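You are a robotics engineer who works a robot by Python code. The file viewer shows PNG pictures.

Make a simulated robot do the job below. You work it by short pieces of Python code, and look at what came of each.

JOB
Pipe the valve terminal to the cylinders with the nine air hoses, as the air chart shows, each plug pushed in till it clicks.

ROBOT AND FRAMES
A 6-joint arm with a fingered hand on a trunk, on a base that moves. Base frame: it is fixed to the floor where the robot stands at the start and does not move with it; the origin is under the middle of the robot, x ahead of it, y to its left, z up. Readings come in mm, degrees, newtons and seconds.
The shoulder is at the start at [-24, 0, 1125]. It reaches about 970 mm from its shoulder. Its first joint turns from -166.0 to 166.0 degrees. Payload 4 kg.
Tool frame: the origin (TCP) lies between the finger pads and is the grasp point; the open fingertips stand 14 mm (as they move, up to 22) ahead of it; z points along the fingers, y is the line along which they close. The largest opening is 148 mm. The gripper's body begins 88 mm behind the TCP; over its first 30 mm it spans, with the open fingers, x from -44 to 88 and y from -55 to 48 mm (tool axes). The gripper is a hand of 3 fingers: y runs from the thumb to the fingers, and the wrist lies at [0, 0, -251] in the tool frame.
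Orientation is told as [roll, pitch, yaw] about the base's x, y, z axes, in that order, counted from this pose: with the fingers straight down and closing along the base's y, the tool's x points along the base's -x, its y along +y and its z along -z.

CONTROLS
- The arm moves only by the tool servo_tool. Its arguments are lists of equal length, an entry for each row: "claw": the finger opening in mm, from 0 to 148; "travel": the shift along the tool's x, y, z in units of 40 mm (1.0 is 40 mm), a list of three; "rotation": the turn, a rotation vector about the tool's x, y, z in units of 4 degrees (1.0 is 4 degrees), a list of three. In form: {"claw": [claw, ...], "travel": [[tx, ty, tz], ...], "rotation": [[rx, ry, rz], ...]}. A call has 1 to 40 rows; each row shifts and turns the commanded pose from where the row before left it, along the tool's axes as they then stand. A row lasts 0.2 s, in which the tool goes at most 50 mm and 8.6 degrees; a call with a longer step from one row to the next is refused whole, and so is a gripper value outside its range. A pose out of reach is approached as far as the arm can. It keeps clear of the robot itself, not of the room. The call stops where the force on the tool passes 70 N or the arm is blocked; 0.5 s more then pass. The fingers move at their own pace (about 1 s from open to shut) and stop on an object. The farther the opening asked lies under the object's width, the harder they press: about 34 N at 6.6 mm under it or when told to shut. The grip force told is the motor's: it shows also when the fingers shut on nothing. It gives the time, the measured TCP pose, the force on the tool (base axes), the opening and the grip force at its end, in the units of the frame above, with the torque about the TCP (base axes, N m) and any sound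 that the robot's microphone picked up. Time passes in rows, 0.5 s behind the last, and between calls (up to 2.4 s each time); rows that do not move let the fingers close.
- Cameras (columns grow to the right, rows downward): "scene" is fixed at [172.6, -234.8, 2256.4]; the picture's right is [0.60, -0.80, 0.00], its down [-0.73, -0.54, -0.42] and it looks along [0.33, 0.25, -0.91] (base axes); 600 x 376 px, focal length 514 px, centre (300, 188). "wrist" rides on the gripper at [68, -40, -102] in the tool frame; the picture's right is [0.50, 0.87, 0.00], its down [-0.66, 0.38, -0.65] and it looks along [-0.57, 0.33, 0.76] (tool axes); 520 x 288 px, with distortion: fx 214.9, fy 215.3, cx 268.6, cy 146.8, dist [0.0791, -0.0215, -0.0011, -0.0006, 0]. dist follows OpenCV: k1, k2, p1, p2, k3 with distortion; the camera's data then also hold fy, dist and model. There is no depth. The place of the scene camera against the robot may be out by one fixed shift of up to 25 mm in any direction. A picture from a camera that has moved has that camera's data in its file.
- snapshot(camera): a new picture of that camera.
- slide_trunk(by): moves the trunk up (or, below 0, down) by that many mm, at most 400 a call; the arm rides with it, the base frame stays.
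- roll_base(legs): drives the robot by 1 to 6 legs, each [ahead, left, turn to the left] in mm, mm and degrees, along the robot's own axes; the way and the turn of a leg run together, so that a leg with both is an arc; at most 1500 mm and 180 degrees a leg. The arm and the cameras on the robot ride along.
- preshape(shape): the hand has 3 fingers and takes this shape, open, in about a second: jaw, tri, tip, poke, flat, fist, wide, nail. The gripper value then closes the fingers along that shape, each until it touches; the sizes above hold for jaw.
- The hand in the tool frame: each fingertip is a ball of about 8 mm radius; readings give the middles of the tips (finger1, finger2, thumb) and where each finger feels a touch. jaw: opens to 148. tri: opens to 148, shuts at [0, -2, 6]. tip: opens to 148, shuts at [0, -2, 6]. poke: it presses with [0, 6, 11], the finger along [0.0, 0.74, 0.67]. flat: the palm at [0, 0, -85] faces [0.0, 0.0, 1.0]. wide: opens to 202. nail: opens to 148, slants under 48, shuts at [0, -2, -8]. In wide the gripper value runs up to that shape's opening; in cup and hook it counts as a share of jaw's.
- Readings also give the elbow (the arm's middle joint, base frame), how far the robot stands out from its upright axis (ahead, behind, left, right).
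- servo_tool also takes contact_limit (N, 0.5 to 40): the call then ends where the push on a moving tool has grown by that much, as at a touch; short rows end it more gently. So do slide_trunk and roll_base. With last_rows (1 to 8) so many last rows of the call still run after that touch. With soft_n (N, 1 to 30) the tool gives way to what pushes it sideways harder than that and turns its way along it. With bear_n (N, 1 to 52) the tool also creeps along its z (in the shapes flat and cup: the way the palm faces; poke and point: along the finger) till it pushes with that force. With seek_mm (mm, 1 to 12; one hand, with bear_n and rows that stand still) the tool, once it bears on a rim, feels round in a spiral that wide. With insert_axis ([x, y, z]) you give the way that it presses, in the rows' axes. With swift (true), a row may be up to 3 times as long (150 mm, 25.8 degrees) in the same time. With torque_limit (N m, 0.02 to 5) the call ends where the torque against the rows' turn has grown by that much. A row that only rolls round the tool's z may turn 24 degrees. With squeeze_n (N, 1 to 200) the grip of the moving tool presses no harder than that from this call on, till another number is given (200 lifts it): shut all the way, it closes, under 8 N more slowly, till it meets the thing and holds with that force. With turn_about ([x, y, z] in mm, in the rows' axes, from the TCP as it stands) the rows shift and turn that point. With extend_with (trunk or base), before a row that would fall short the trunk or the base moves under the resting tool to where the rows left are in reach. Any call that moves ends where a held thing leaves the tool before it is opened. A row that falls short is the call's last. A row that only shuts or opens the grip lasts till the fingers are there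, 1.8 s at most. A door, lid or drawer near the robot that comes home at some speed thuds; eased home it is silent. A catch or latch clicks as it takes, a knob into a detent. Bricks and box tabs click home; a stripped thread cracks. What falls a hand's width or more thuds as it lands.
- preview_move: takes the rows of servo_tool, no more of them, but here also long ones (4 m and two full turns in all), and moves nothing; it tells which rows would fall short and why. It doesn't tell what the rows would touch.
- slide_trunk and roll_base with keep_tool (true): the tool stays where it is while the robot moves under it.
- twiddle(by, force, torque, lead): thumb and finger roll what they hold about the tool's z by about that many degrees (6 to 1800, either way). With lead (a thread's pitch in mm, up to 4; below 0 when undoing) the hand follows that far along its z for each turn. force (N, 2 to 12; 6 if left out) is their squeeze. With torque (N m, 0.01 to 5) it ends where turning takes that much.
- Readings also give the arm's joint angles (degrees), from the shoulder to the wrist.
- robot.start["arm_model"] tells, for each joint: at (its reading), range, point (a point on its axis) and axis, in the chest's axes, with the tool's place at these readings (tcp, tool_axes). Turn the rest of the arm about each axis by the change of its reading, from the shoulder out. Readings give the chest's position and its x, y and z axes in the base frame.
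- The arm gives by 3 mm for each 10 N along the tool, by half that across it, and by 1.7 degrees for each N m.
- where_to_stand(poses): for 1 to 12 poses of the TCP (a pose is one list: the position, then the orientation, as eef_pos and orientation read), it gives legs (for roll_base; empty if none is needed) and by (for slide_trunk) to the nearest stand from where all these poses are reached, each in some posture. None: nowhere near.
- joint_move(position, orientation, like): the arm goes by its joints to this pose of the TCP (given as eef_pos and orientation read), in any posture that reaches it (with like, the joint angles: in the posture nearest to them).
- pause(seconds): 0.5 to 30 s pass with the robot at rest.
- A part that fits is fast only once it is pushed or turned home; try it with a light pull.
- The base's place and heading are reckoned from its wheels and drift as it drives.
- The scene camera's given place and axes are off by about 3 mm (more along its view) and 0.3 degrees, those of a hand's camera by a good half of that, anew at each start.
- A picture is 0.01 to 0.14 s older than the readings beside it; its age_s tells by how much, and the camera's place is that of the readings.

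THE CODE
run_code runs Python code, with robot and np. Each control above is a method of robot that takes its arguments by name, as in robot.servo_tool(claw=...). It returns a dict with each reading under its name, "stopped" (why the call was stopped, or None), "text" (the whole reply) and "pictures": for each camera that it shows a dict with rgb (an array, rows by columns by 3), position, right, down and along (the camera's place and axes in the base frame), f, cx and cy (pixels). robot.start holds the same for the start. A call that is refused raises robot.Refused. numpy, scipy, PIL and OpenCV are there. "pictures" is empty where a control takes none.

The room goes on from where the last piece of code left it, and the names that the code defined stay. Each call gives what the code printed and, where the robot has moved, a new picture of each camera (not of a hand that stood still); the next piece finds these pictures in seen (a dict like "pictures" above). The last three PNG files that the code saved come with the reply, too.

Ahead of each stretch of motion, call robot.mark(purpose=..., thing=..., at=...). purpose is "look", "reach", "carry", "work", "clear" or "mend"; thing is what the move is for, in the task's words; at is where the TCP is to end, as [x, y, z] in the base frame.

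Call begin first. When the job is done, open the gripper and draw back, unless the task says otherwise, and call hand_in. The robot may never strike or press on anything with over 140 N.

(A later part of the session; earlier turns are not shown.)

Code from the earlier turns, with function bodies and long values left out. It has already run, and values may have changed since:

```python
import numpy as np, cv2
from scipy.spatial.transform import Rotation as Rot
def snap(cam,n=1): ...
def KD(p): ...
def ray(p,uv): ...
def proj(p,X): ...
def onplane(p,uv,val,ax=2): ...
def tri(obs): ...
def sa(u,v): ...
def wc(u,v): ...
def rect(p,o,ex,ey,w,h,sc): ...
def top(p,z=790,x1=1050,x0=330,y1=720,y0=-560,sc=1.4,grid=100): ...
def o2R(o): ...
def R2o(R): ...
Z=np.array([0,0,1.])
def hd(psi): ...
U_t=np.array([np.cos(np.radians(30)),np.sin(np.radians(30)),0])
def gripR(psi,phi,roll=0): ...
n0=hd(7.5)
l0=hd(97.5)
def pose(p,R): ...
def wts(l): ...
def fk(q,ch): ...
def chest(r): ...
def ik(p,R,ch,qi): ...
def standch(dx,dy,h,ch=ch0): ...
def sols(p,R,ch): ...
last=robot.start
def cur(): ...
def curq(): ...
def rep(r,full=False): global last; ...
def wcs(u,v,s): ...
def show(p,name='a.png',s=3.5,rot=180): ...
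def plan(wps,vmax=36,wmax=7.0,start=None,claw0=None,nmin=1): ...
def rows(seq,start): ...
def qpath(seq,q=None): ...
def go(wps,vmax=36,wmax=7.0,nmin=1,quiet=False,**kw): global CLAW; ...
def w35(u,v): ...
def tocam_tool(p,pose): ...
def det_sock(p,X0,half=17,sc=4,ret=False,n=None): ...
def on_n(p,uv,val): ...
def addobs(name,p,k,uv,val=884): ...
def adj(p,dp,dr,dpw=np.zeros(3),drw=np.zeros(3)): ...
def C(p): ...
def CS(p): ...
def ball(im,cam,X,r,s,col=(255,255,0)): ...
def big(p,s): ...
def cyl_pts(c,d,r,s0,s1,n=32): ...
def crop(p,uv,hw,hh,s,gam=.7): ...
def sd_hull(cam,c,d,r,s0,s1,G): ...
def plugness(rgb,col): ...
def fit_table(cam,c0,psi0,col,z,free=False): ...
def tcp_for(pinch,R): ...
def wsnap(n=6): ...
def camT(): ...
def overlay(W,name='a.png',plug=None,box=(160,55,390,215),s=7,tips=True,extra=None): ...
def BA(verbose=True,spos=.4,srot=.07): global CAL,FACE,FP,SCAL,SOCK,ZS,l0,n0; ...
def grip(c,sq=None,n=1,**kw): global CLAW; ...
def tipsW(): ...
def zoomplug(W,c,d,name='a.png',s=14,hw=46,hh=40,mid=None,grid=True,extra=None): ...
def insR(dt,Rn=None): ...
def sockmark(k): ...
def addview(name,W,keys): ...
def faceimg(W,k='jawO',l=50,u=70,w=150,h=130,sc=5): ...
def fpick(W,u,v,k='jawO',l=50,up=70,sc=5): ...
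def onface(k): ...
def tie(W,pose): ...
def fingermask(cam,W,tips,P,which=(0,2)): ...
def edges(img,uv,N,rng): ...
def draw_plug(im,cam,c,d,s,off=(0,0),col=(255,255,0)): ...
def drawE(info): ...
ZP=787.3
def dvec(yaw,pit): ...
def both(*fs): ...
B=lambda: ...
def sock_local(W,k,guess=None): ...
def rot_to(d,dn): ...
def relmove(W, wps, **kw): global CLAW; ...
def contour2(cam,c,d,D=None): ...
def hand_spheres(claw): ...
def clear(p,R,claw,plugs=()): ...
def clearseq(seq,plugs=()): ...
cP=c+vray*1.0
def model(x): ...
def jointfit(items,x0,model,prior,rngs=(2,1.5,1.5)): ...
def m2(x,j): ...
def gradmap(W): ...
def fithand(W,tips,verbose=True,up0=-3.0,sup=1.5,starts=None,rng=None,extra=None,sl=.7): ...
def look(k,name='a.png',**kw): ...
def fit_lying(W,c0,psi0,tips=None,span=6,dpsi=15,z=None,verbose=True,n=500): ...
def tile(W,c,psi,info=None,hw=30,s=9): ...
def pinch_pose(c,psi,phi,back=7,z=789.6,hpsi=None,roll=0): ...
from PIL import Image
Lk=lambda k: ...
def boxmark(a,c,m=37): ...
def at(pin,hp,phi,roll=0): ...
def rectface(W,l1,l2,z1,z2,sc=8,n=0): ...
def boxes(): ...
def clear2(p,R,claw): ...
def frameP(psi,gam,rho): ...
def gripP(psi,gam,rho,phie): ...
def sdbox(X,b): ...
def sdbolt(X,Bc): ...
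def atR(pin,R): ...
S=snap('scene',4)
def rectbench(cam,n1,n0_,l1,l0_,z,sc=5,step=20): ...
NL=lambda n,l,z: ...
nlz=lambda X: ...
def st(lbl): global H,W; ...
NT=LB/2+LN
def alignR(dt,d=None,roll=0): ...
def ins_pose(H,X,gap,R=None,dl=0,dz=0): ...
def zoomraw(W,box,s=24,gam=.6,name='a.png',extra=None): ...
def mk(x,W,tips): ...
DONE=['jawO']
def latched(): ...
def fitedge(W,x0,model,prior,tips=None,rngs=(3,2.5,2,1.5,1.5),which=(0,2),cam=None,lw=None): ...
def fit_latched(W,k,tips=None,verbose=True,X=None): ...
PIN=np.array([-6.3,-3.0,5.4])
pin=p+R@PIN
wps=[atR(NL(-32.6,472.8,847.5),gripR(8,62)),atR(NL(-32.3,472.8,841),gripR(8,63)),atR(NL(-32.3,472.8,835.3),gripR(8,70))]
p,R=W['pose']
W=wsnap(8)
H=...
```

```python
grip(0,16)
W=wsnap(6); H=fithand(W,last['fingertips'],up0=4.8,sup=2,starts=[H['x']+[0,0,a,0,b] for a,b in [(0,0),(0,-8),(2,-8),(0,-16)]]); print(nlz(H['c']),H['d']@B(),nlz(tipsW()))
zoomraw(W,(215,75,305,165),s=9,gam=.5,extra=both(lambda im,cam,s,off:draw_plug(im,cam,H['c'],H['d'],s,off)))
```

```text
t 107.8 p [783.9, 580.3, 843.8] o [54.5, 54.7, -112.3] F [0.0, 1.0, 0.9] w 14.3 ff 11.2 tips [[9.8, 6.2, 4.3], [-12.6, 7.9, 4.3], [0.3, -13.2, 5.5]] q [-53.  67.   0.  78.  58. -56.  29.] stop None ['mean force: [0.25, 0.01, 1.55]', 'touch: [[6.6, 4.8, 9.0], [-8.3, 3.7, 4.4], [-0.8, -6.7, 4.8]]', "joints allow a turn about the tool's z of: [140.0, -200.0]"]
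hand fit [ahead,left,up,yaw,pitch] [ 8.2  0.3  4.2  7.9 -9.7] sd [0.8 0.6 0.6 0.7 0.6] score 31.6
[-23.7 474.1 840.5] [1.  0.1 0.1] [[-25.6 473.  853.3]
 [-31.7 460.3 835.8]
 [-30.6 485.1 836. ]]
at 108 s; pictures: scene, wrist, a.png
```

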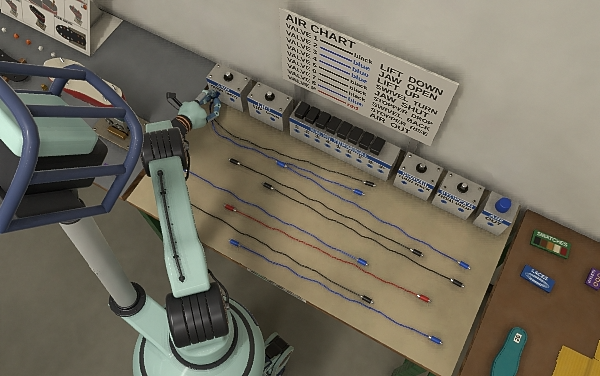

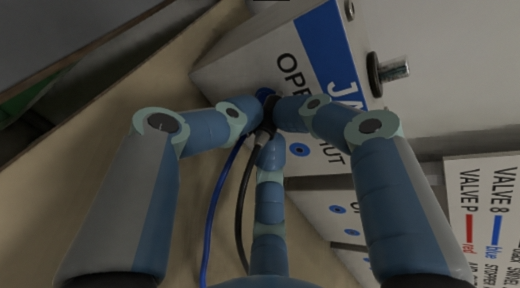

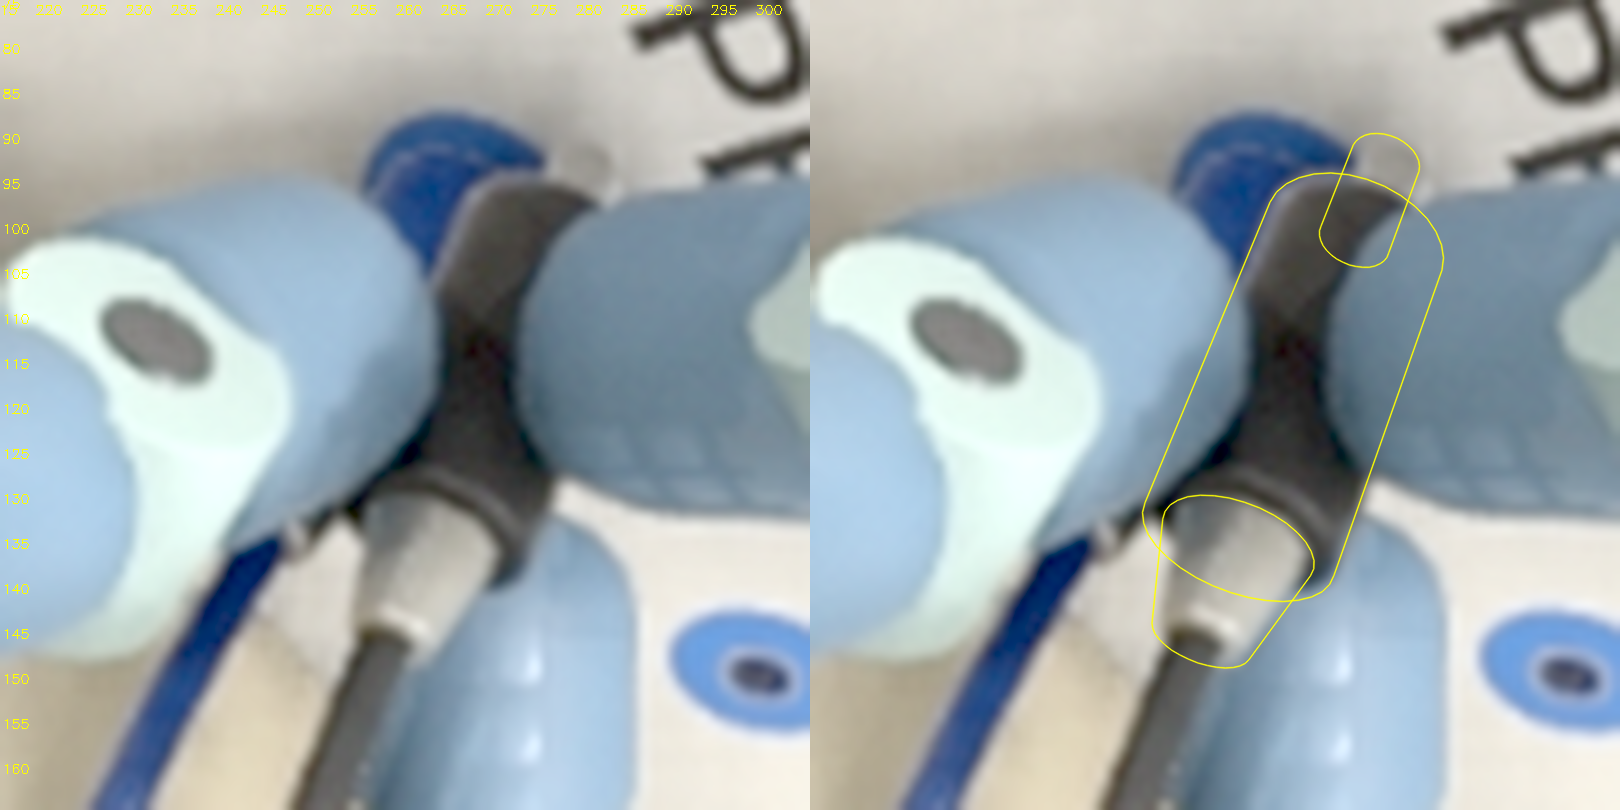

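```python
p,R=W['pose']
Pf,Rf=ins_pose(H,SOCK['jawS'],5)
wps=[(p+Z*10-n0*4,R),(Pf+Z*20+l0*20-n0*1,Rf),(Pf+Z*3,Rf),(Pf,Rf)]
seq,st_=plan(wps,vmax=14,wmax=6); print(clearseq([(a,b,12) for a,b,c in seq[1:]],latched()),len(seq))
robot.mark(purpose='carry',thing='black hose plug to JAW SHUT',at=[float(x) for x in Pf])
go(wps,vmax=14,wmax=6)
H=look('jawS',up0=4.2,sup=1.2,starts=[H['x'],H['x']+[0,0,-1,0,-6],H['x']+[0,0,0,-4,-4]]); W=H['W']
```

```text
{'table': (35.7, 'th1', 6), 'box': (16.1, 'f10', 5), 'p0': (2.7, 'th0', 1)} 8
t 109.7 p [788.1, 526.8, 832.3] o [46.4, 51.4, -127.1] F [0.2, 0.7, 0.4] w 14.2 ff 11.6 tips [[8.3, 6.2, 4.2], [-12.4, 6.8, 5.2], [0.3, -13.2, 5.5]] q [-51.  64.   0.  81.  67. -54.  27.] stop None ['touch: [[5.4, 3.1, 7.4], [-8.2, 3.1, 3.7], [-1.6, -7.9, 5.1]]', "joints allow a turn about the tool's z of: [140.0, -200.0]"]
  err [-0.4  0.2 -1.6] [-0.   0.3 -0.1] rows 8
hand fit [ahead,left,up,yaw,pitch] [  7.8  -0.5   4.1   4.8 -11. ] sd [0.8 0.6 0.7 0.6 0.5] score 31.1
crop off (230, 63) scale 10
socket local off [ 0.6  0.8 -0.7] 40 | nose - socket [-6.  -2.2 -2.3] yaw,pitch [-3.2 -1.5]
at 110 s; pictures: scene, wrist, a.png
```

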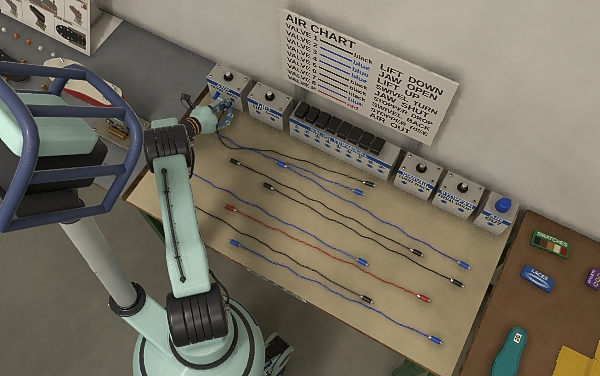

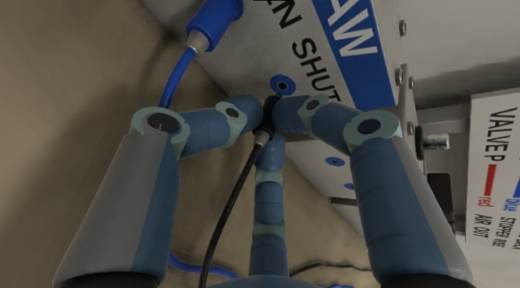

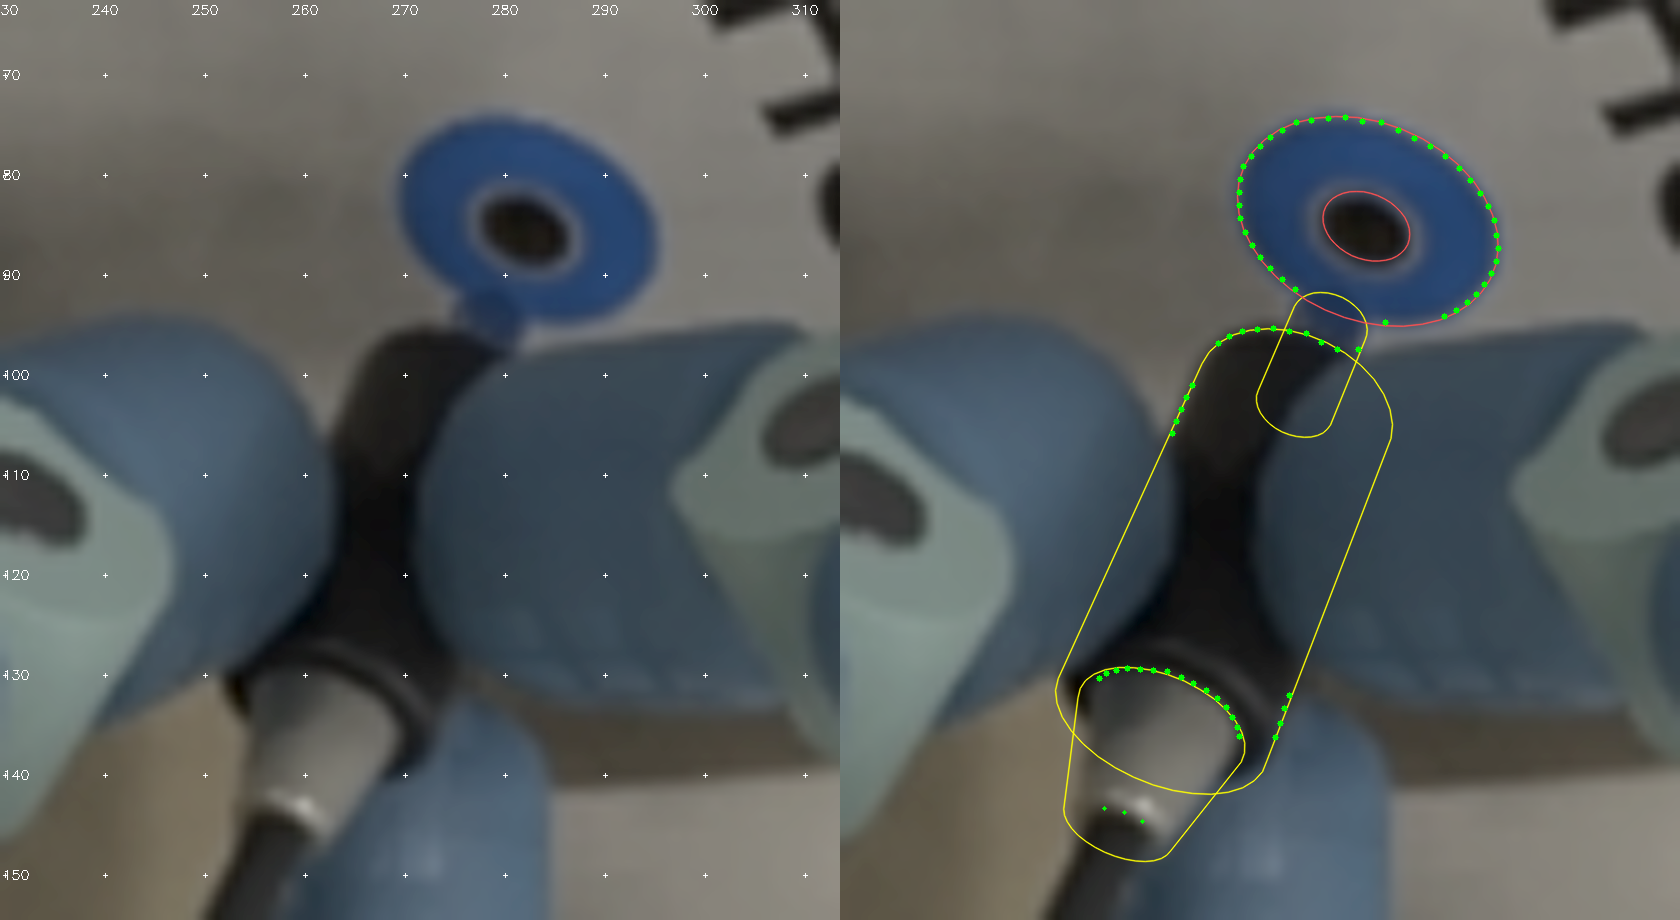

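```python
def enter(H,depth=2.5,cl=3.5,dl=0,dz=0,**kw):
    W=H['W']; p,R=W['pose']; v=np.cross(H['d'],n0); Rn=Rot.from_rotvec(v).as_matrix()@R
    g=-H['rel'][0]
    a=ins_pose(H,H['X'],min(g,3.),Rn,dl,dz); b=ins_pose(H,H['X'],-depth,Rn,dl,dz)
    robot.mark(purpose='work',thing=THING,at=[float(x) for x in b[0]])
    relmove(W,[a,b],vmax=2.8,wmax=3,contact_limit=cl,**kw)
def mouth(H,k,name='a.png'):
    W=wsnap(12); p,R=W['pose']; X,n,inf=sock_local(W,k,H['X']); SOCK['_']=X
    c=p+R@H['ct']; d=R@H['dt']; print('nose-socket (grip assumed unchanged)',(c+d*NT-X)@B(),n)
    uv=np.round(proj(C(W),X)).astype(int)
    zoomraw(W,(uv[0]-22,uv[1]-16,uv[0]+22,uv[1]+24),s=19,name=name,extra=both(sockmark('_'),lambda im,cam,s,off:draw_plug(im,cam,c,d,s,off))); del SOCK['_']
    return W,X
THING='black hose plug into JAW SHUT'
enter(H); W,X=mouth(H,'jawS')
```

```text
t 111.5 p [794.0, 527.9, 835.3] o [48.1, 52.6, -122.4] F [-1.0, -0.1, 0.7] w 14.2 ff 15.8 tips [[8.3, 4.9, 2.7], [-12.4, 6.8, 5.2], [0.3, -13.2, 5.5]] q [-50.  64.   0.  83.  61. -54.  30.] stop stopped in row 5: the force on the tool changed by as much as was asked; the commanded pose now lies on the row's line, as far along as the tool got ['touch: [[5.1, 3.4, 7.6], [-8.0, 2.9, 5.1], [-1.2, -7.7, 4.7]]', "joints allow a turn about the tool's z of: [140.0, -200.0]", "stopped in row 5: the force on the tool changed by as much as was asked; the commanded pose now lies on the row's line, as far along as the tool got"]
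nose-socket (grip assumed unchanged) [0.6 0.3 1.2] 24
at 112 s; pictures: scene, wrist, a.png
```

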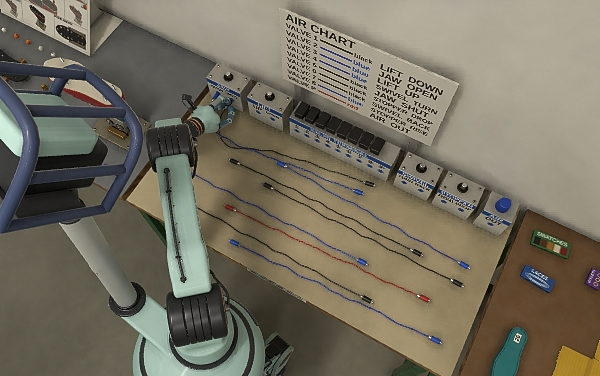

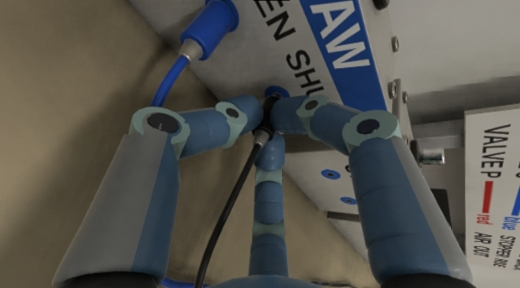

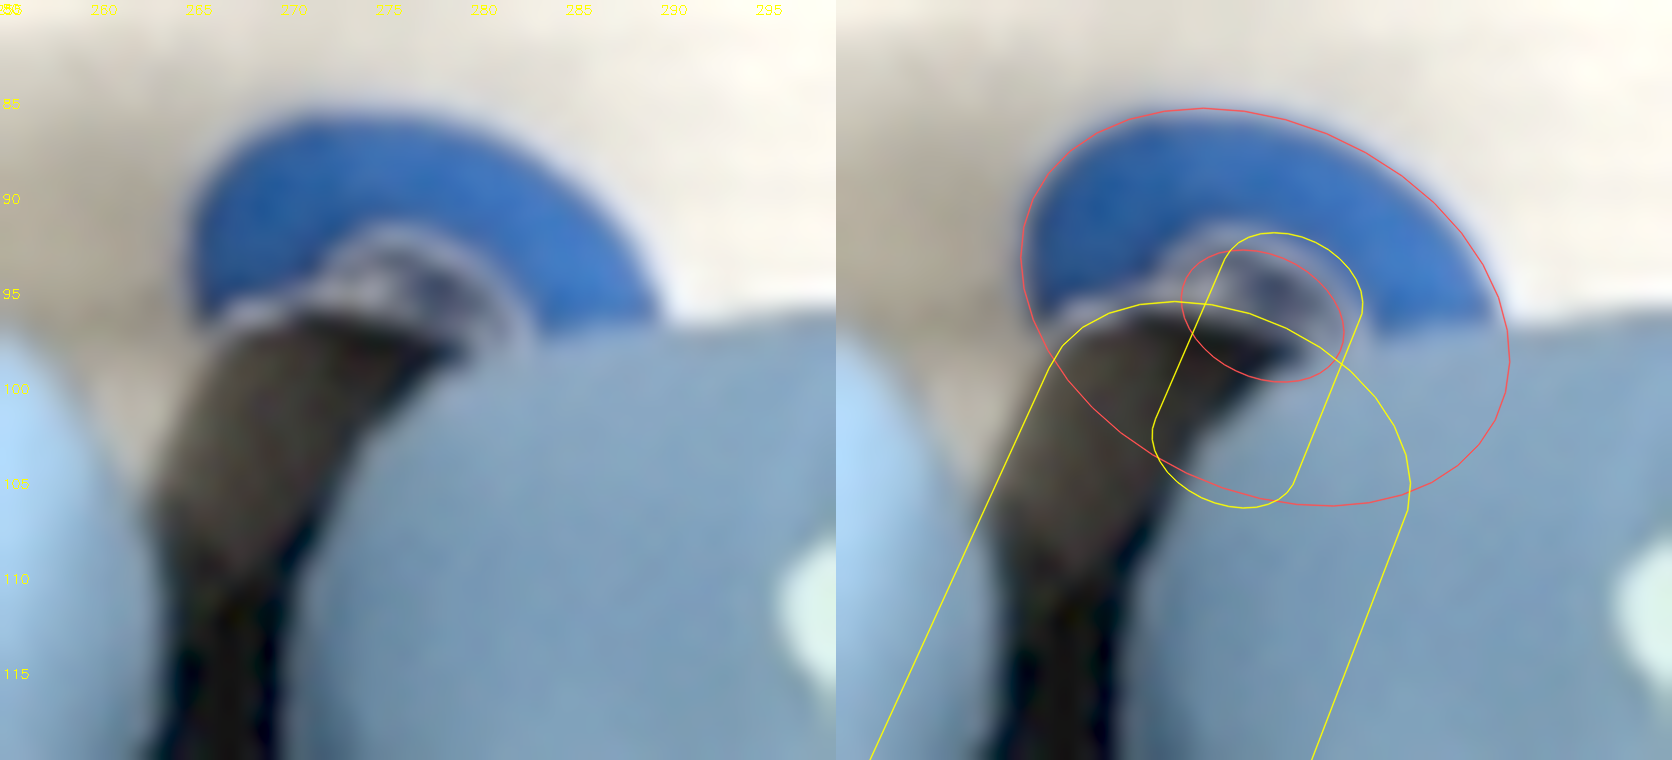

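```python
p,R=W['pose']
relmove(W,[(p+n0*14-Z*.6,R)],vmax=2.8,wmax=4,contact_limit=20)
W=wsnap(8); print((W['pose'][0]-p)@B())
zoomraw(W,(225,70,305,160),s=9)
```

```text
t 113.1 p [802.5, 529.7, 835.8] o [48.1, 52.6, -122.3] F [-12.8, -1.7, 2.5] w 14.3 ff 15.9 tips [[8.1, 5.3, 2.9], [-12.2, 5.5, 4.8], [0.3, -13.2, 5.5]] q [-50.  65.   0.  81.  61. -53.  29.] stop None ['touch: [[5.1, 1.9, 9.4], [-9.3, 3.5, 4.0], [-1.8, -8.5, 5.5]]', "joints allow a turn about the tool's z of: [140.0, -200.0]", 'heard: snap']
[8.6 1.  0.2]
at 113 s; pictures: scene, wrist, a.png
```

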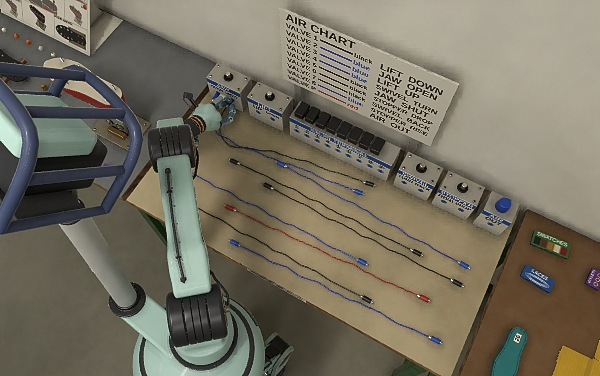

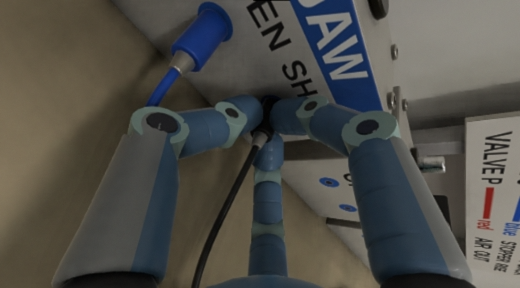

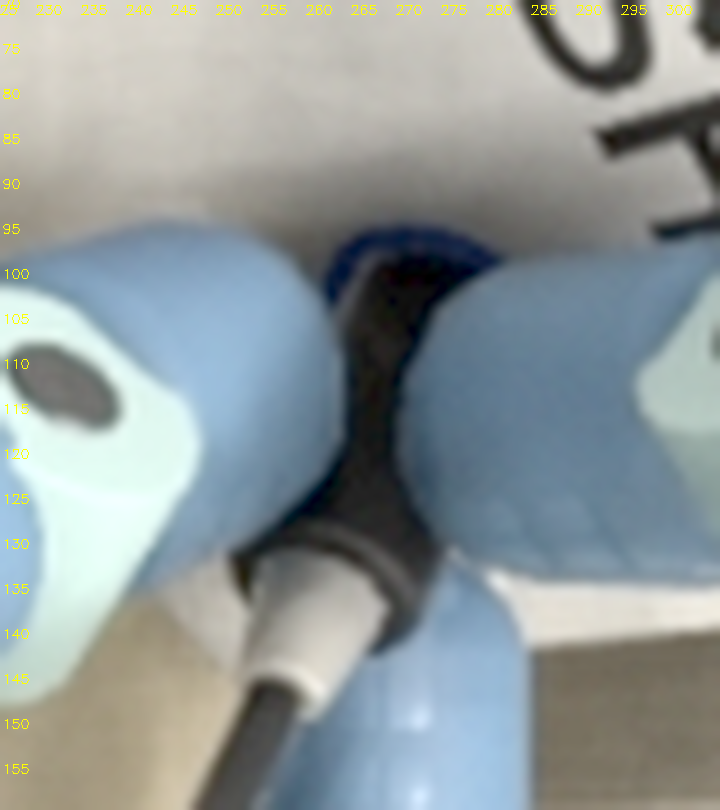

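```python
def pull_open(k,back=8.,claw=24):
    p,R=cur(); robot.mark(purpose='work',thing='light pull on the plug in '+NAME[k],at=[float(x) for x in p-n0*2])
    relmove(dict(pose=(p,R)),[(p-n0*back,R)],vmax=3.5,wmax=4)
    f=np.array(last['contact_force'])@n0; mv=(cur()[0]-p)@n0; print('pull',round(f,1),'N, moved',round(mv,1))
    if f>2 and mv>-4.5:
        robot.mark(purpose='clear',thing='plug in '+NAME[k],at=[float(x) for x in cur()[0]]); grip(claw,5); DONE.append(k); return True
    return False
NAME=dict(jawO='JAW OPEN',jawS='JAW SHUT',liftU='LIFT UP',liftD='LIFT DOWN',swT='SWIVEL TURN',swB='SWIVEL BACK',stR='STOPPER RISE',stD='STOPPER DROP',out='AIR OUT',vP='VALVE P',**{'v%d'%i:'VALVE %d'%i for i in range(1,9)})
def scene(name='s.png',box=(-520,120,600,-560),sc=1.45,z=787,step=50):
    global S
    S=snap('scene',5); Image.fromarray(rectbench(CS(S),box[1],box[0],box[2],box[3],z,sc,step)).save(name)
SOCK['jawS']=.5*(SOCK['jawS']+X)
pull_open('jawS'); scene()
```

```text
t 114.2 p [801.6, 529.4, 835.0] o [48.1, 52.6, -122.4] F [1.9, 1.7, 2.7] w 14.3 ff 16.3 tips [[8.6, 5.6, 4.5], [-11.5, 7.5, 4.5], [0.3, -13.2, 5.5]] q [-50.  65.   0.  82.  61. -53.  30.] stop None ['touch: [[6.5, 2.7, 8.3], [-7.3, 2.8, 3.9], [-1.2, -7.7, 4.7]]', "joints allow a turn about the tool's z of: [140.0, -200.0]"]
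pull 2.1 N, moved -0.9
t 115.1 p [800.7, 529.2, 833.8] o [47.9, 52.4, -122.5] F [-0.3, -0.7, 0.4] w 25.5 ff 0.0 tips [[18.1, 10.3, 5.9], [-18.3, 9.8, 6.0], [-0.5, -20.1, 6.4]] q [-50.  65.   0.  82.  61. -53.  30.] stop None ['mean force: [0.85, 0.26, 1.51]', "joints allow a turn about the tool's z of: [140.0, -200.0]"]
at 115 s; pictures: scene, wrist, s.png
```

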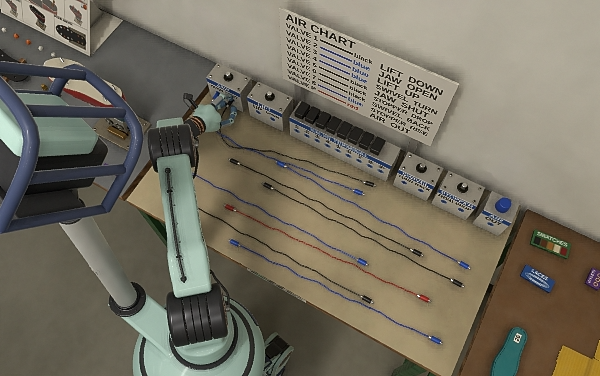

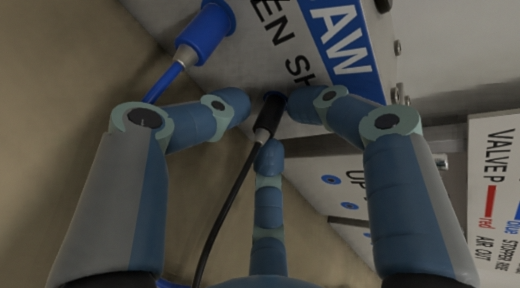

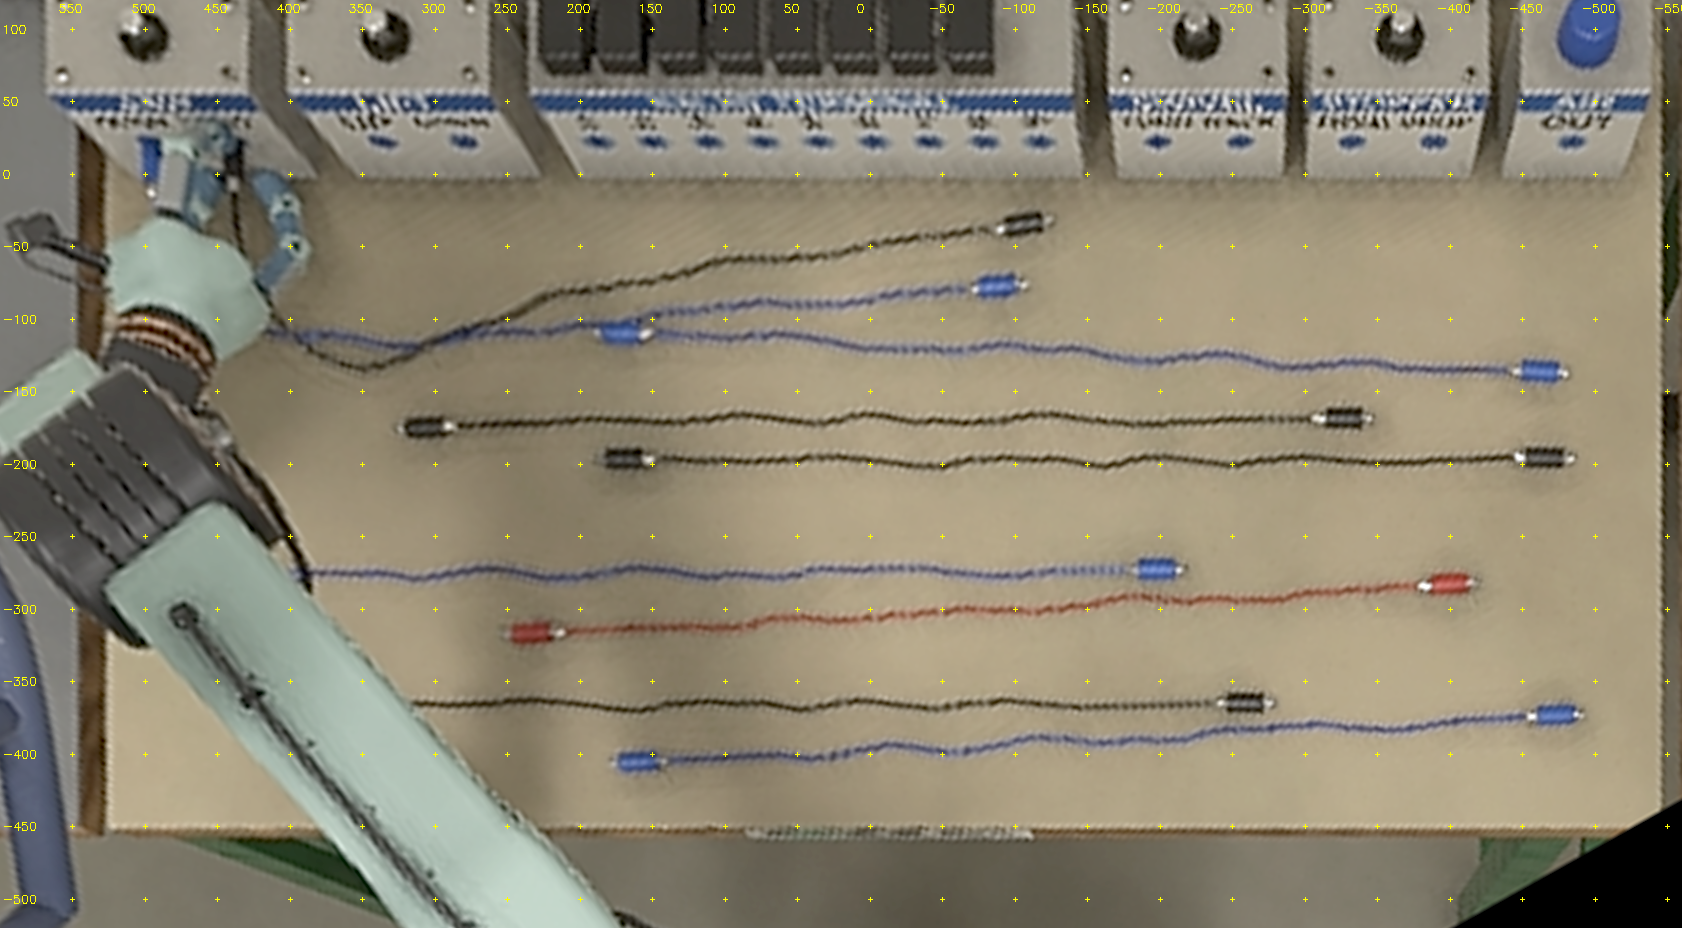

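```python
PIN=np.array([-6.3,-3.0,5.4])
def check(wps,vmax,wmax,plugs=(),skip=0,claw=None):
    seq,st_=plan(wps,vmax,wmax); Q,E=qpath(seq); dq=np.abs(np.diff(np.vstack([curq(),Q]),axis=0)).max()
    cs=clearseq([(a,b,c if claw is None else claw) for a,b,c in seq[skip:]],list(plugs)); pl=min([v for k,v in cs.items() if k[0]=='p'] or [(99,)])
    ok=E.max()<1e-3 and Q[:,4].max()<-9 and dq<26 and cs['box'][0]>2 and cs['table'][0]>0 and pl[0]>1
    print('path rows',len(seq),'ikerr',round(float(E.max()),4),'j5max',round(Q[:,4].max()),'dq',round(dq),'q end',Q[-1].round(),'box',cs['box'],'table',cs['table'],'plugs',pl,'OK' if ok else 'NOT OK')
    return ok
def pinR():
    p,R=cur(); return p+R@PIN,R
def reach(c,psi,thing,hp=None,via=None,phi=52,zh=812,run=True,vmax=34,wmax=7.5,claw=24):
    global W,cP,psiP,THING
    hp=psi if hp is None else hp; THING=thing
    pin,R=pinR(); tgt=c-hd(psi)*9+hd(psi+90)*5; tgt[2]=zh
    a=pin-n0*12+Z*24; mid=a+(tgt-a)*.6; mid[2]=862
    if nlz(mid)[0]>-75 and abs(hp)>40: mid=mid+n0*(-75-nlz(mid)[0])
    wps=[atR(a,R)+(claw,)]+(via if via is not None else [atR(mid,gripR(7.47+(hp-7.47)*.65,phi+4))+(claw,)])+[atR(tgt,gripR(hp,phi))+(claw,)]
    ok=check(wps,vmax,wmax,latched(),skip=1)
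    if not(ok and run): return ok
    robot.mark(purpose='reach',thing=thing,at=[float(x) for x in wps[-1][0]])
    go(wps,vmax=vmax,wmax=wmax)
    seelying(c,psi); return True
def seelying(c,psi,span=8,dpsi=14,name='a.png'):
    global W,cP,psiP
    W=wsnap(8); cP,psiP,inf=fit_lying(W,c,psi,last['fingertips'],span=span,dpsi=dpsi,n=800); print('nlz',nlz(cP),'diff to guess',(cP-c)@B(),round(psiP-psi,1))
    overlay(W,name,plug=(cP,hd(psiP)),box=(150,45,370,215),s=5,tips=False,extra=drawE(inf))
reach(NL(-109,172,ZP),96,'blue hose plug for LIFT UP')
```

```text
path rows 15 ikerr 0.0 j5max -44 dq 17 q end [   1.   55.   90. -115.  -60.   92.] box (17.8, 'f10', 0) table (20.1, 'th0', 13) plugs (12.2, 'th0', 0) OK
t 118.6 p [743.8, 260.4, 820.6] o [33.0, 42.8, -41.0] F [0.1, -0.5, 0.4] w 24.0 ff 0.1 tips [[17.5, 10.9, 6.2], [-18.3, 9.8, 6.0], [-0.5, -20.1, 6.4]] q [   1.   55.    0.   90. -115.  -60.   91.] stop None ["joints allow a turn about the tool's z of: [80.0, -260.0]"]
  err [ 0.1 -1.7 -0.2] [ 0.1 -0.4 -0.4] rows 15
lying [748.2 269.2  95.4] sd [0.1 0.1 0.4] score 45.0 from face 109.4
nlz [-109.4  169.6  787.3] diff to guess [-0.4 -2.4  0. ] -0.6
at 119 s; pictures: scene, wrist, a.png
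```

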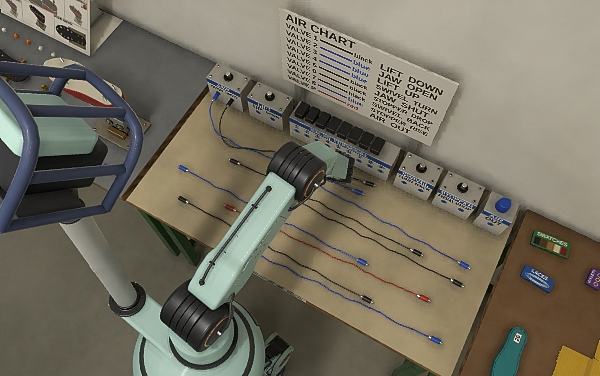

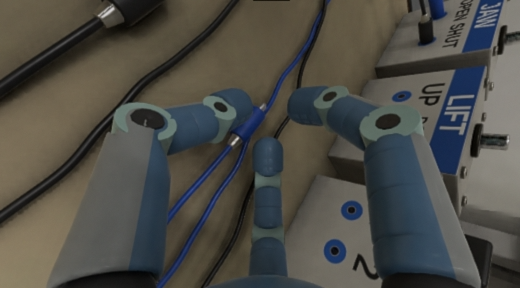

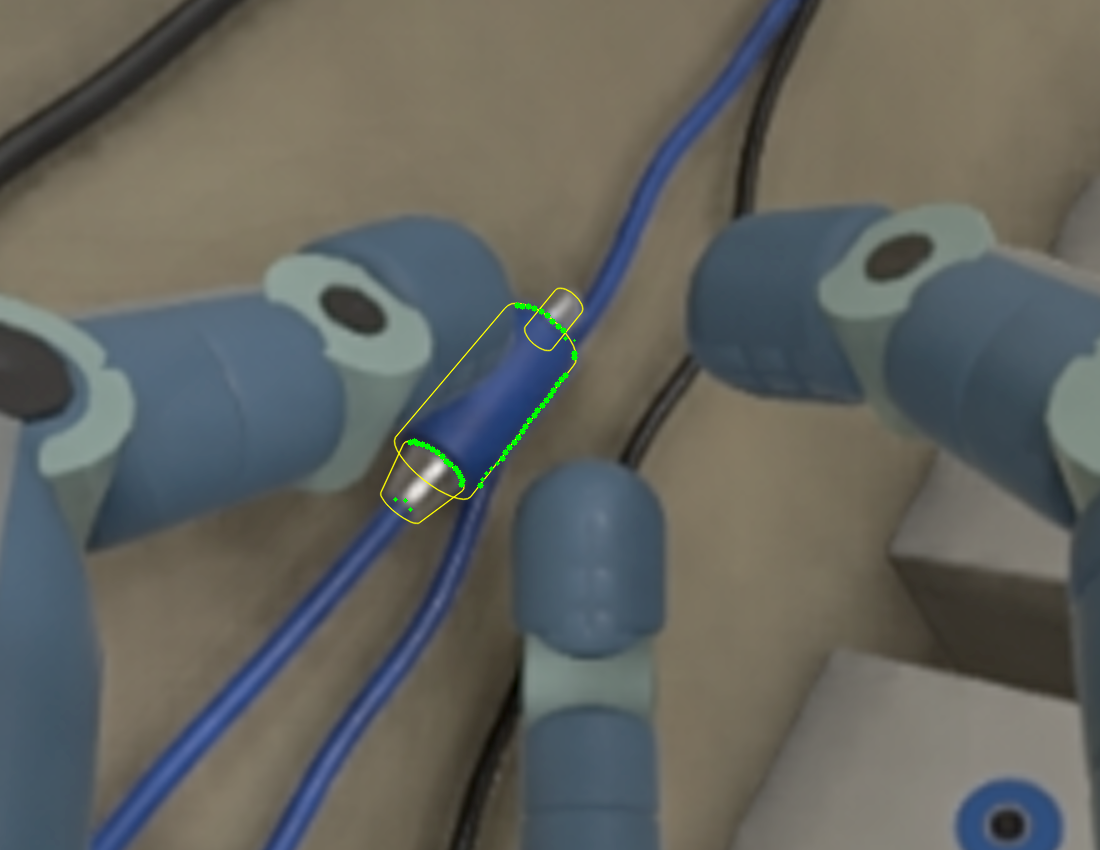

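```python
def pick(back=6.5,phi=52,hp=None,claw=23,z=786.8,roll=0):
    global W,H
    P,Rg=pinch_pose(cP,psiP,phi,back=back,z=z,hpsi=hp,roll=roll)
    print(clear(P+Z*2,Rg,claw,latched()))
    robot.mark(purpose='reach',thing=THING,at=[float(x) for x in P])
    relmove(W,[(P+Z*14,Rg,claw),(P,Rg,claw)],vmax=8,wmax=4)
    grip(14,4)
    seehand(-2.4,1.2)
def seehand(up0,sup,name='a.png',starts=None,extra=None,**kw):
    global W,H
    W=wsnap(8); H=fithand(W,last['fingertips'],up0=up0,sup=sup,starts=starts,**kw); db=H['d']@B()
    print('  plug',nlz(H['c']),'yaw,pitch',np.degrees([np.arctan2(db[1],db[0]),np.arcsin(db[2])]),'nose',nlz(H['c']+H['d']*NT),'pair',nlz(tipsW())[1:].tolist().__repr__()[:0],nlz(tipsW()[1]),nlz(tipsW()[2]))
    zoomplug(W,H['c'],H['d'],name,s=7,hw=44,hh=46,extra=both(drawE(H['info']),*([extra] if extra else [])))
pick()
```

```text
{'table': (np.float64(-1.0), 'th0'), 'box': (np.float64(55.5), 'f23'), 'p0': (np.float64(290.6), 'f10'), 'p1': (np.float64(237.8), 'f10')}
t 120.1 p [749.3, 263.1, 799.4] o [32.4, 43.1, -41.5] F [-0.9, 0.7, 4.5] w 23.0 ff 0.1 tips [[16.7, 10.3, 6.5], [-15.7, 9.5, 5.5], [-0.5, -18.8, 5.6]] q [   1.   58.    0.   87. -115.  -60.   92.] stop None ['touch: [-, -, [-5.1, -19.9, 14.7]]', "joints allow a turn about the tool's z of: [80.0, -260.0]"]
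t 120.9 p [749.5, 264.4, 798.1] o [32.3, 43.0, -41.4] F [0.2, -0.1, 0.6] w 18.8 ff 2.2 tips [[12.0, 7.1, 3.9], [-12.2, 7.9, 4.9], [0.6, -15.5, 5.1]] q [   1.   58.    0.   87. -115.  -60.   92.] stop None ['mean force: [-0.24, -0.18, 1.95]', 'touch: [-, [-9.7, 1.6, 5.2], [-4.0, -12.2, 8.7]]', "joints allow a turn about the tool's z of: [80.0, -260.0]"]
hand fit [ahead,left,up,yaw,pitch] [ 6.7 -0.2 -2.6  1.5  2.7] sd [0.4 0.5 0.7 0.7 0.8] score 35.3
  plug [-109.4  170.6  787. ] yaw,pitch [89.7 -0.5] nose [-109.3  191.9  786.8] pair  [-95.8 164.1 789.8] [-122.5  164.7  789.3]
crop off (218, 74) scale 7
at 121 s; pictures: scene, wrist, a.png
```

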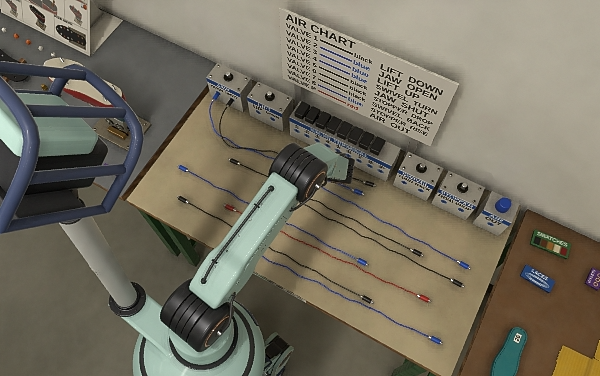

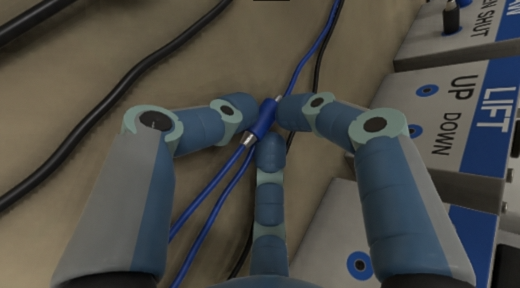

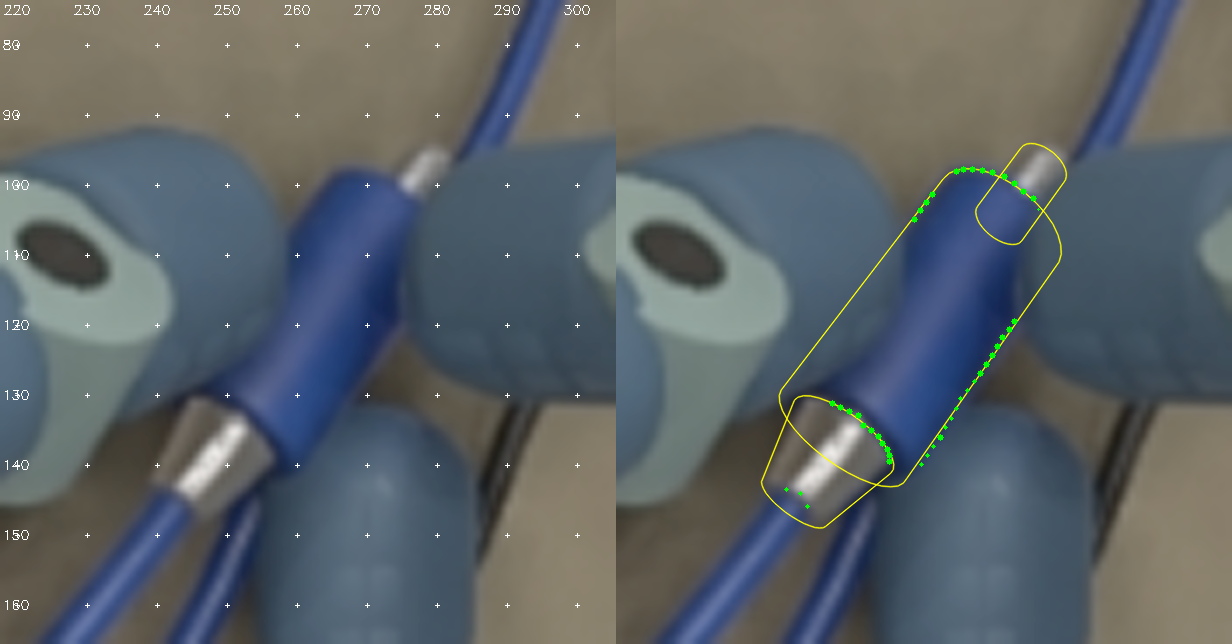

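```python
def carry(lk,via=None,vmax=22,wmax=6,run=True,hz=852.5):
    global LK
    LK=lk; pin,R=pinR(); a=nlz(pin); b=np.array([-35.5,Lk(lk)-.5,hz]); h0=np.degrees(np.arctan2(*(R@U_t)[[1,0]]))
    if via is None:
        m1=a+(b-a)*.3; m1[2]=826; m2=a+(b-a)*.75; m2[2]=854; m2[0]=min(m2[0],-52); m1[0]=min(m1[0],-60)
        via=[atR(NL(*m1),gripR(h0+(8-h0)*.3,54)),atR(NL(*m2),gripR(h0+(8-h0)*.78,59))]
    wps=[atR(pin+Z*11,R)]+via+[atR(NL(*b),gripR(8,62))]
    ok=check(wps,vmax,wmax,latched(),claw=13)
    if not(ok and run): return ok
    robot.mark(purpose='carry',thing=THING,at=[float(x) for x in wps[-1][0]])
    go(wps,vmax=vmax,wmax=wmax)
    if not last['stopped']: seehand(-3,1.2,extra=sockmark(lk))
    return True
carry('jawS')
```

```text
path rows 17 ikerr 0.0 j5max -43 dq 13 q end [-49.  57.  90.  57. -48.  30.] box (16.3, 'f10', 16) table (11.1, 'f20', 0) plugs (10.6, 'th0', 15) OK
t 124.9 p [788.6, 526.8, 861.3] o [42.7, 49.8, -121.5] F [0.2, -0.3, -0.3] w 16.8 ff 4.9 tips [[8.3, 4.9, 3.0], [-10.9, 8.0, 5.4], [0.6, -15.5, 5.1]] q [-49.  57.   0.  90.  57. -47.  30.] stop None ['touch: [-, [-9.9, 1.7, 6.7], [-3.9, -10.4, 6.7]]', "joints allow a turn about the tool's z of: [140.0, -200.0]"]
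  err [1.  1.  0.1] [0.1 0.3 0. ] rows 17
hand fit [ahead,left,up,yaw,pitch] [ 6.5 -0.3 -2.4  8.9  6.3] sd [0.5 0.6 0.8 1.1 1.1] score 23.5
  plug [-28.7 421.3 851.9] yaw,pitch [ 9.6 12.9] nose [ -8.3 424.7 856.7] pair  [-33.5 407.5 853.9] [-34.9 433.5 852.6]
crop off (218, 73) scale 7
at 125 s; pictures: scene, wrist, a.png
```

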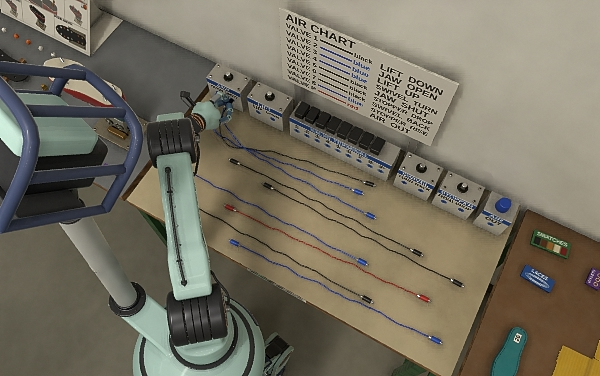

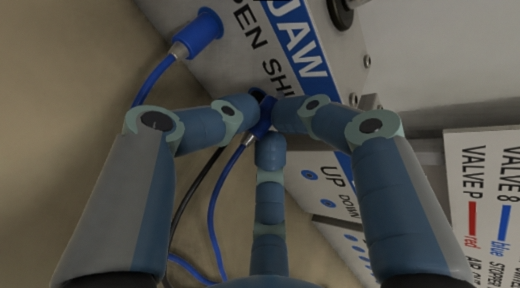

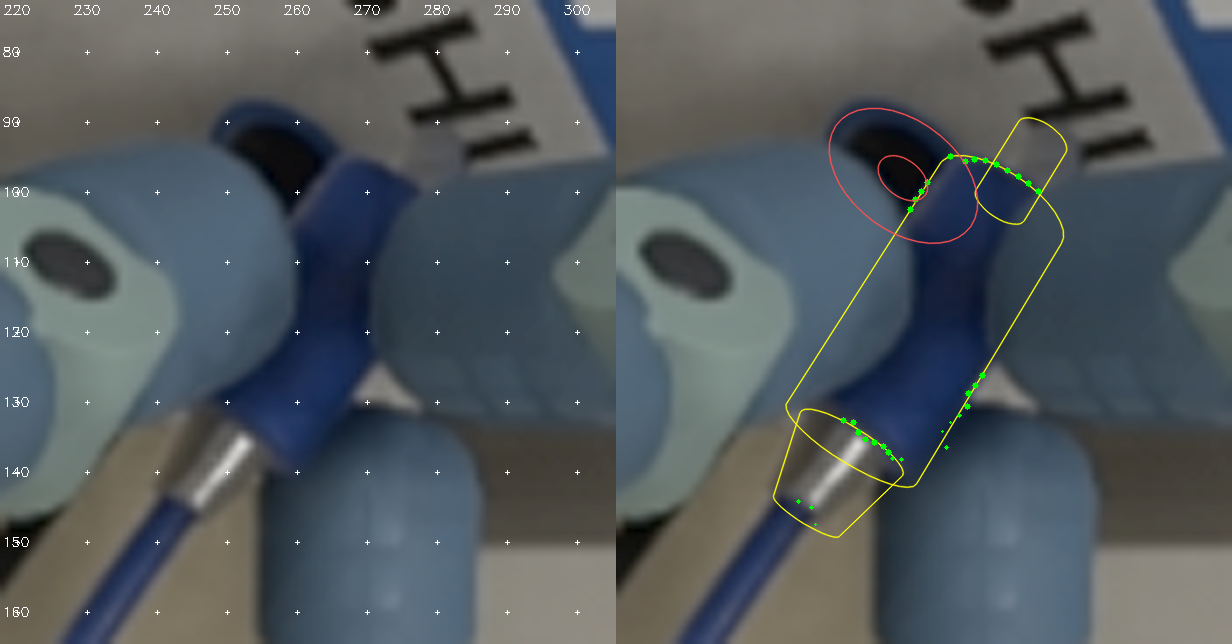

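```python
def seat(dl=0,zf=835.6,phi=69,gap=2.0,ahead=None,sq=1):
    global W,H
    ah=H['x'][0] if ahead is None else ahead; n=-(ah+NT+gap); l=Lk(LK)+dl; hy=7.47-.4*H['x'][3]
    wps=[atR(NL(n-.5,l,848),gripR(hy,62)),atR(NL(n,l,842),gripR(hy,64)),atR(NL(n,l,zf),gripR(hy,phi))]
    robot.mark(purpose='work',thing=THING+': seat it between the three fingertips',at=[float(x) for x in wps[-1][0]])
    relmove(W,wps,vmax=4,wmax=3.5,squeeze_n=sq)
    x=H['x']; seehand(4,2.5,starts=[np.array([x[0],0,a,x[3]*.7,b]) for a,b in [(0,5),(3,0),(3,-8),(5.5,-4),(5.5,-12)]],extra=sockmark(LK))
seat()
```

```text
t 126.6 p [792.7, 525.3, 844.0] o [52.4, 54.0, -117.7] F [0.3, -0.7, 1.3] w 15.6 ff 0.9 tips [[12.1, 8.2, 5.6], [-13.6, 8.6, 5.9], [0.1, -14.8, 5.8]] q [-50.  64.   0.  85.  57. -57.  33.] stop None ['touch: [[9.3, 4.8, 8.6], [-9.4, 3.2, 4.5], [-2.6, -9.7, 9.3]]', "joints allow a turn about the tool's z of: [140.0, -200.0]"]
hand fit [ahead,left,up,yaw,pitch] [ 6.   1.3  6.4  6.1 -1.6] sd [1.1 1.  1.2 1.2 1.1] score 32.4
  plug [-25.2 419.1 843.1] yaw,pitch [ 3.  12.4] nose [ -4.5 420.2 847.6] pair  [-30.  403.4 834.9] [-28.5 430.5 835.1]
crop off (225, 73) scale 7
at 127 s; pictures: scene, wrist, a.png
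```

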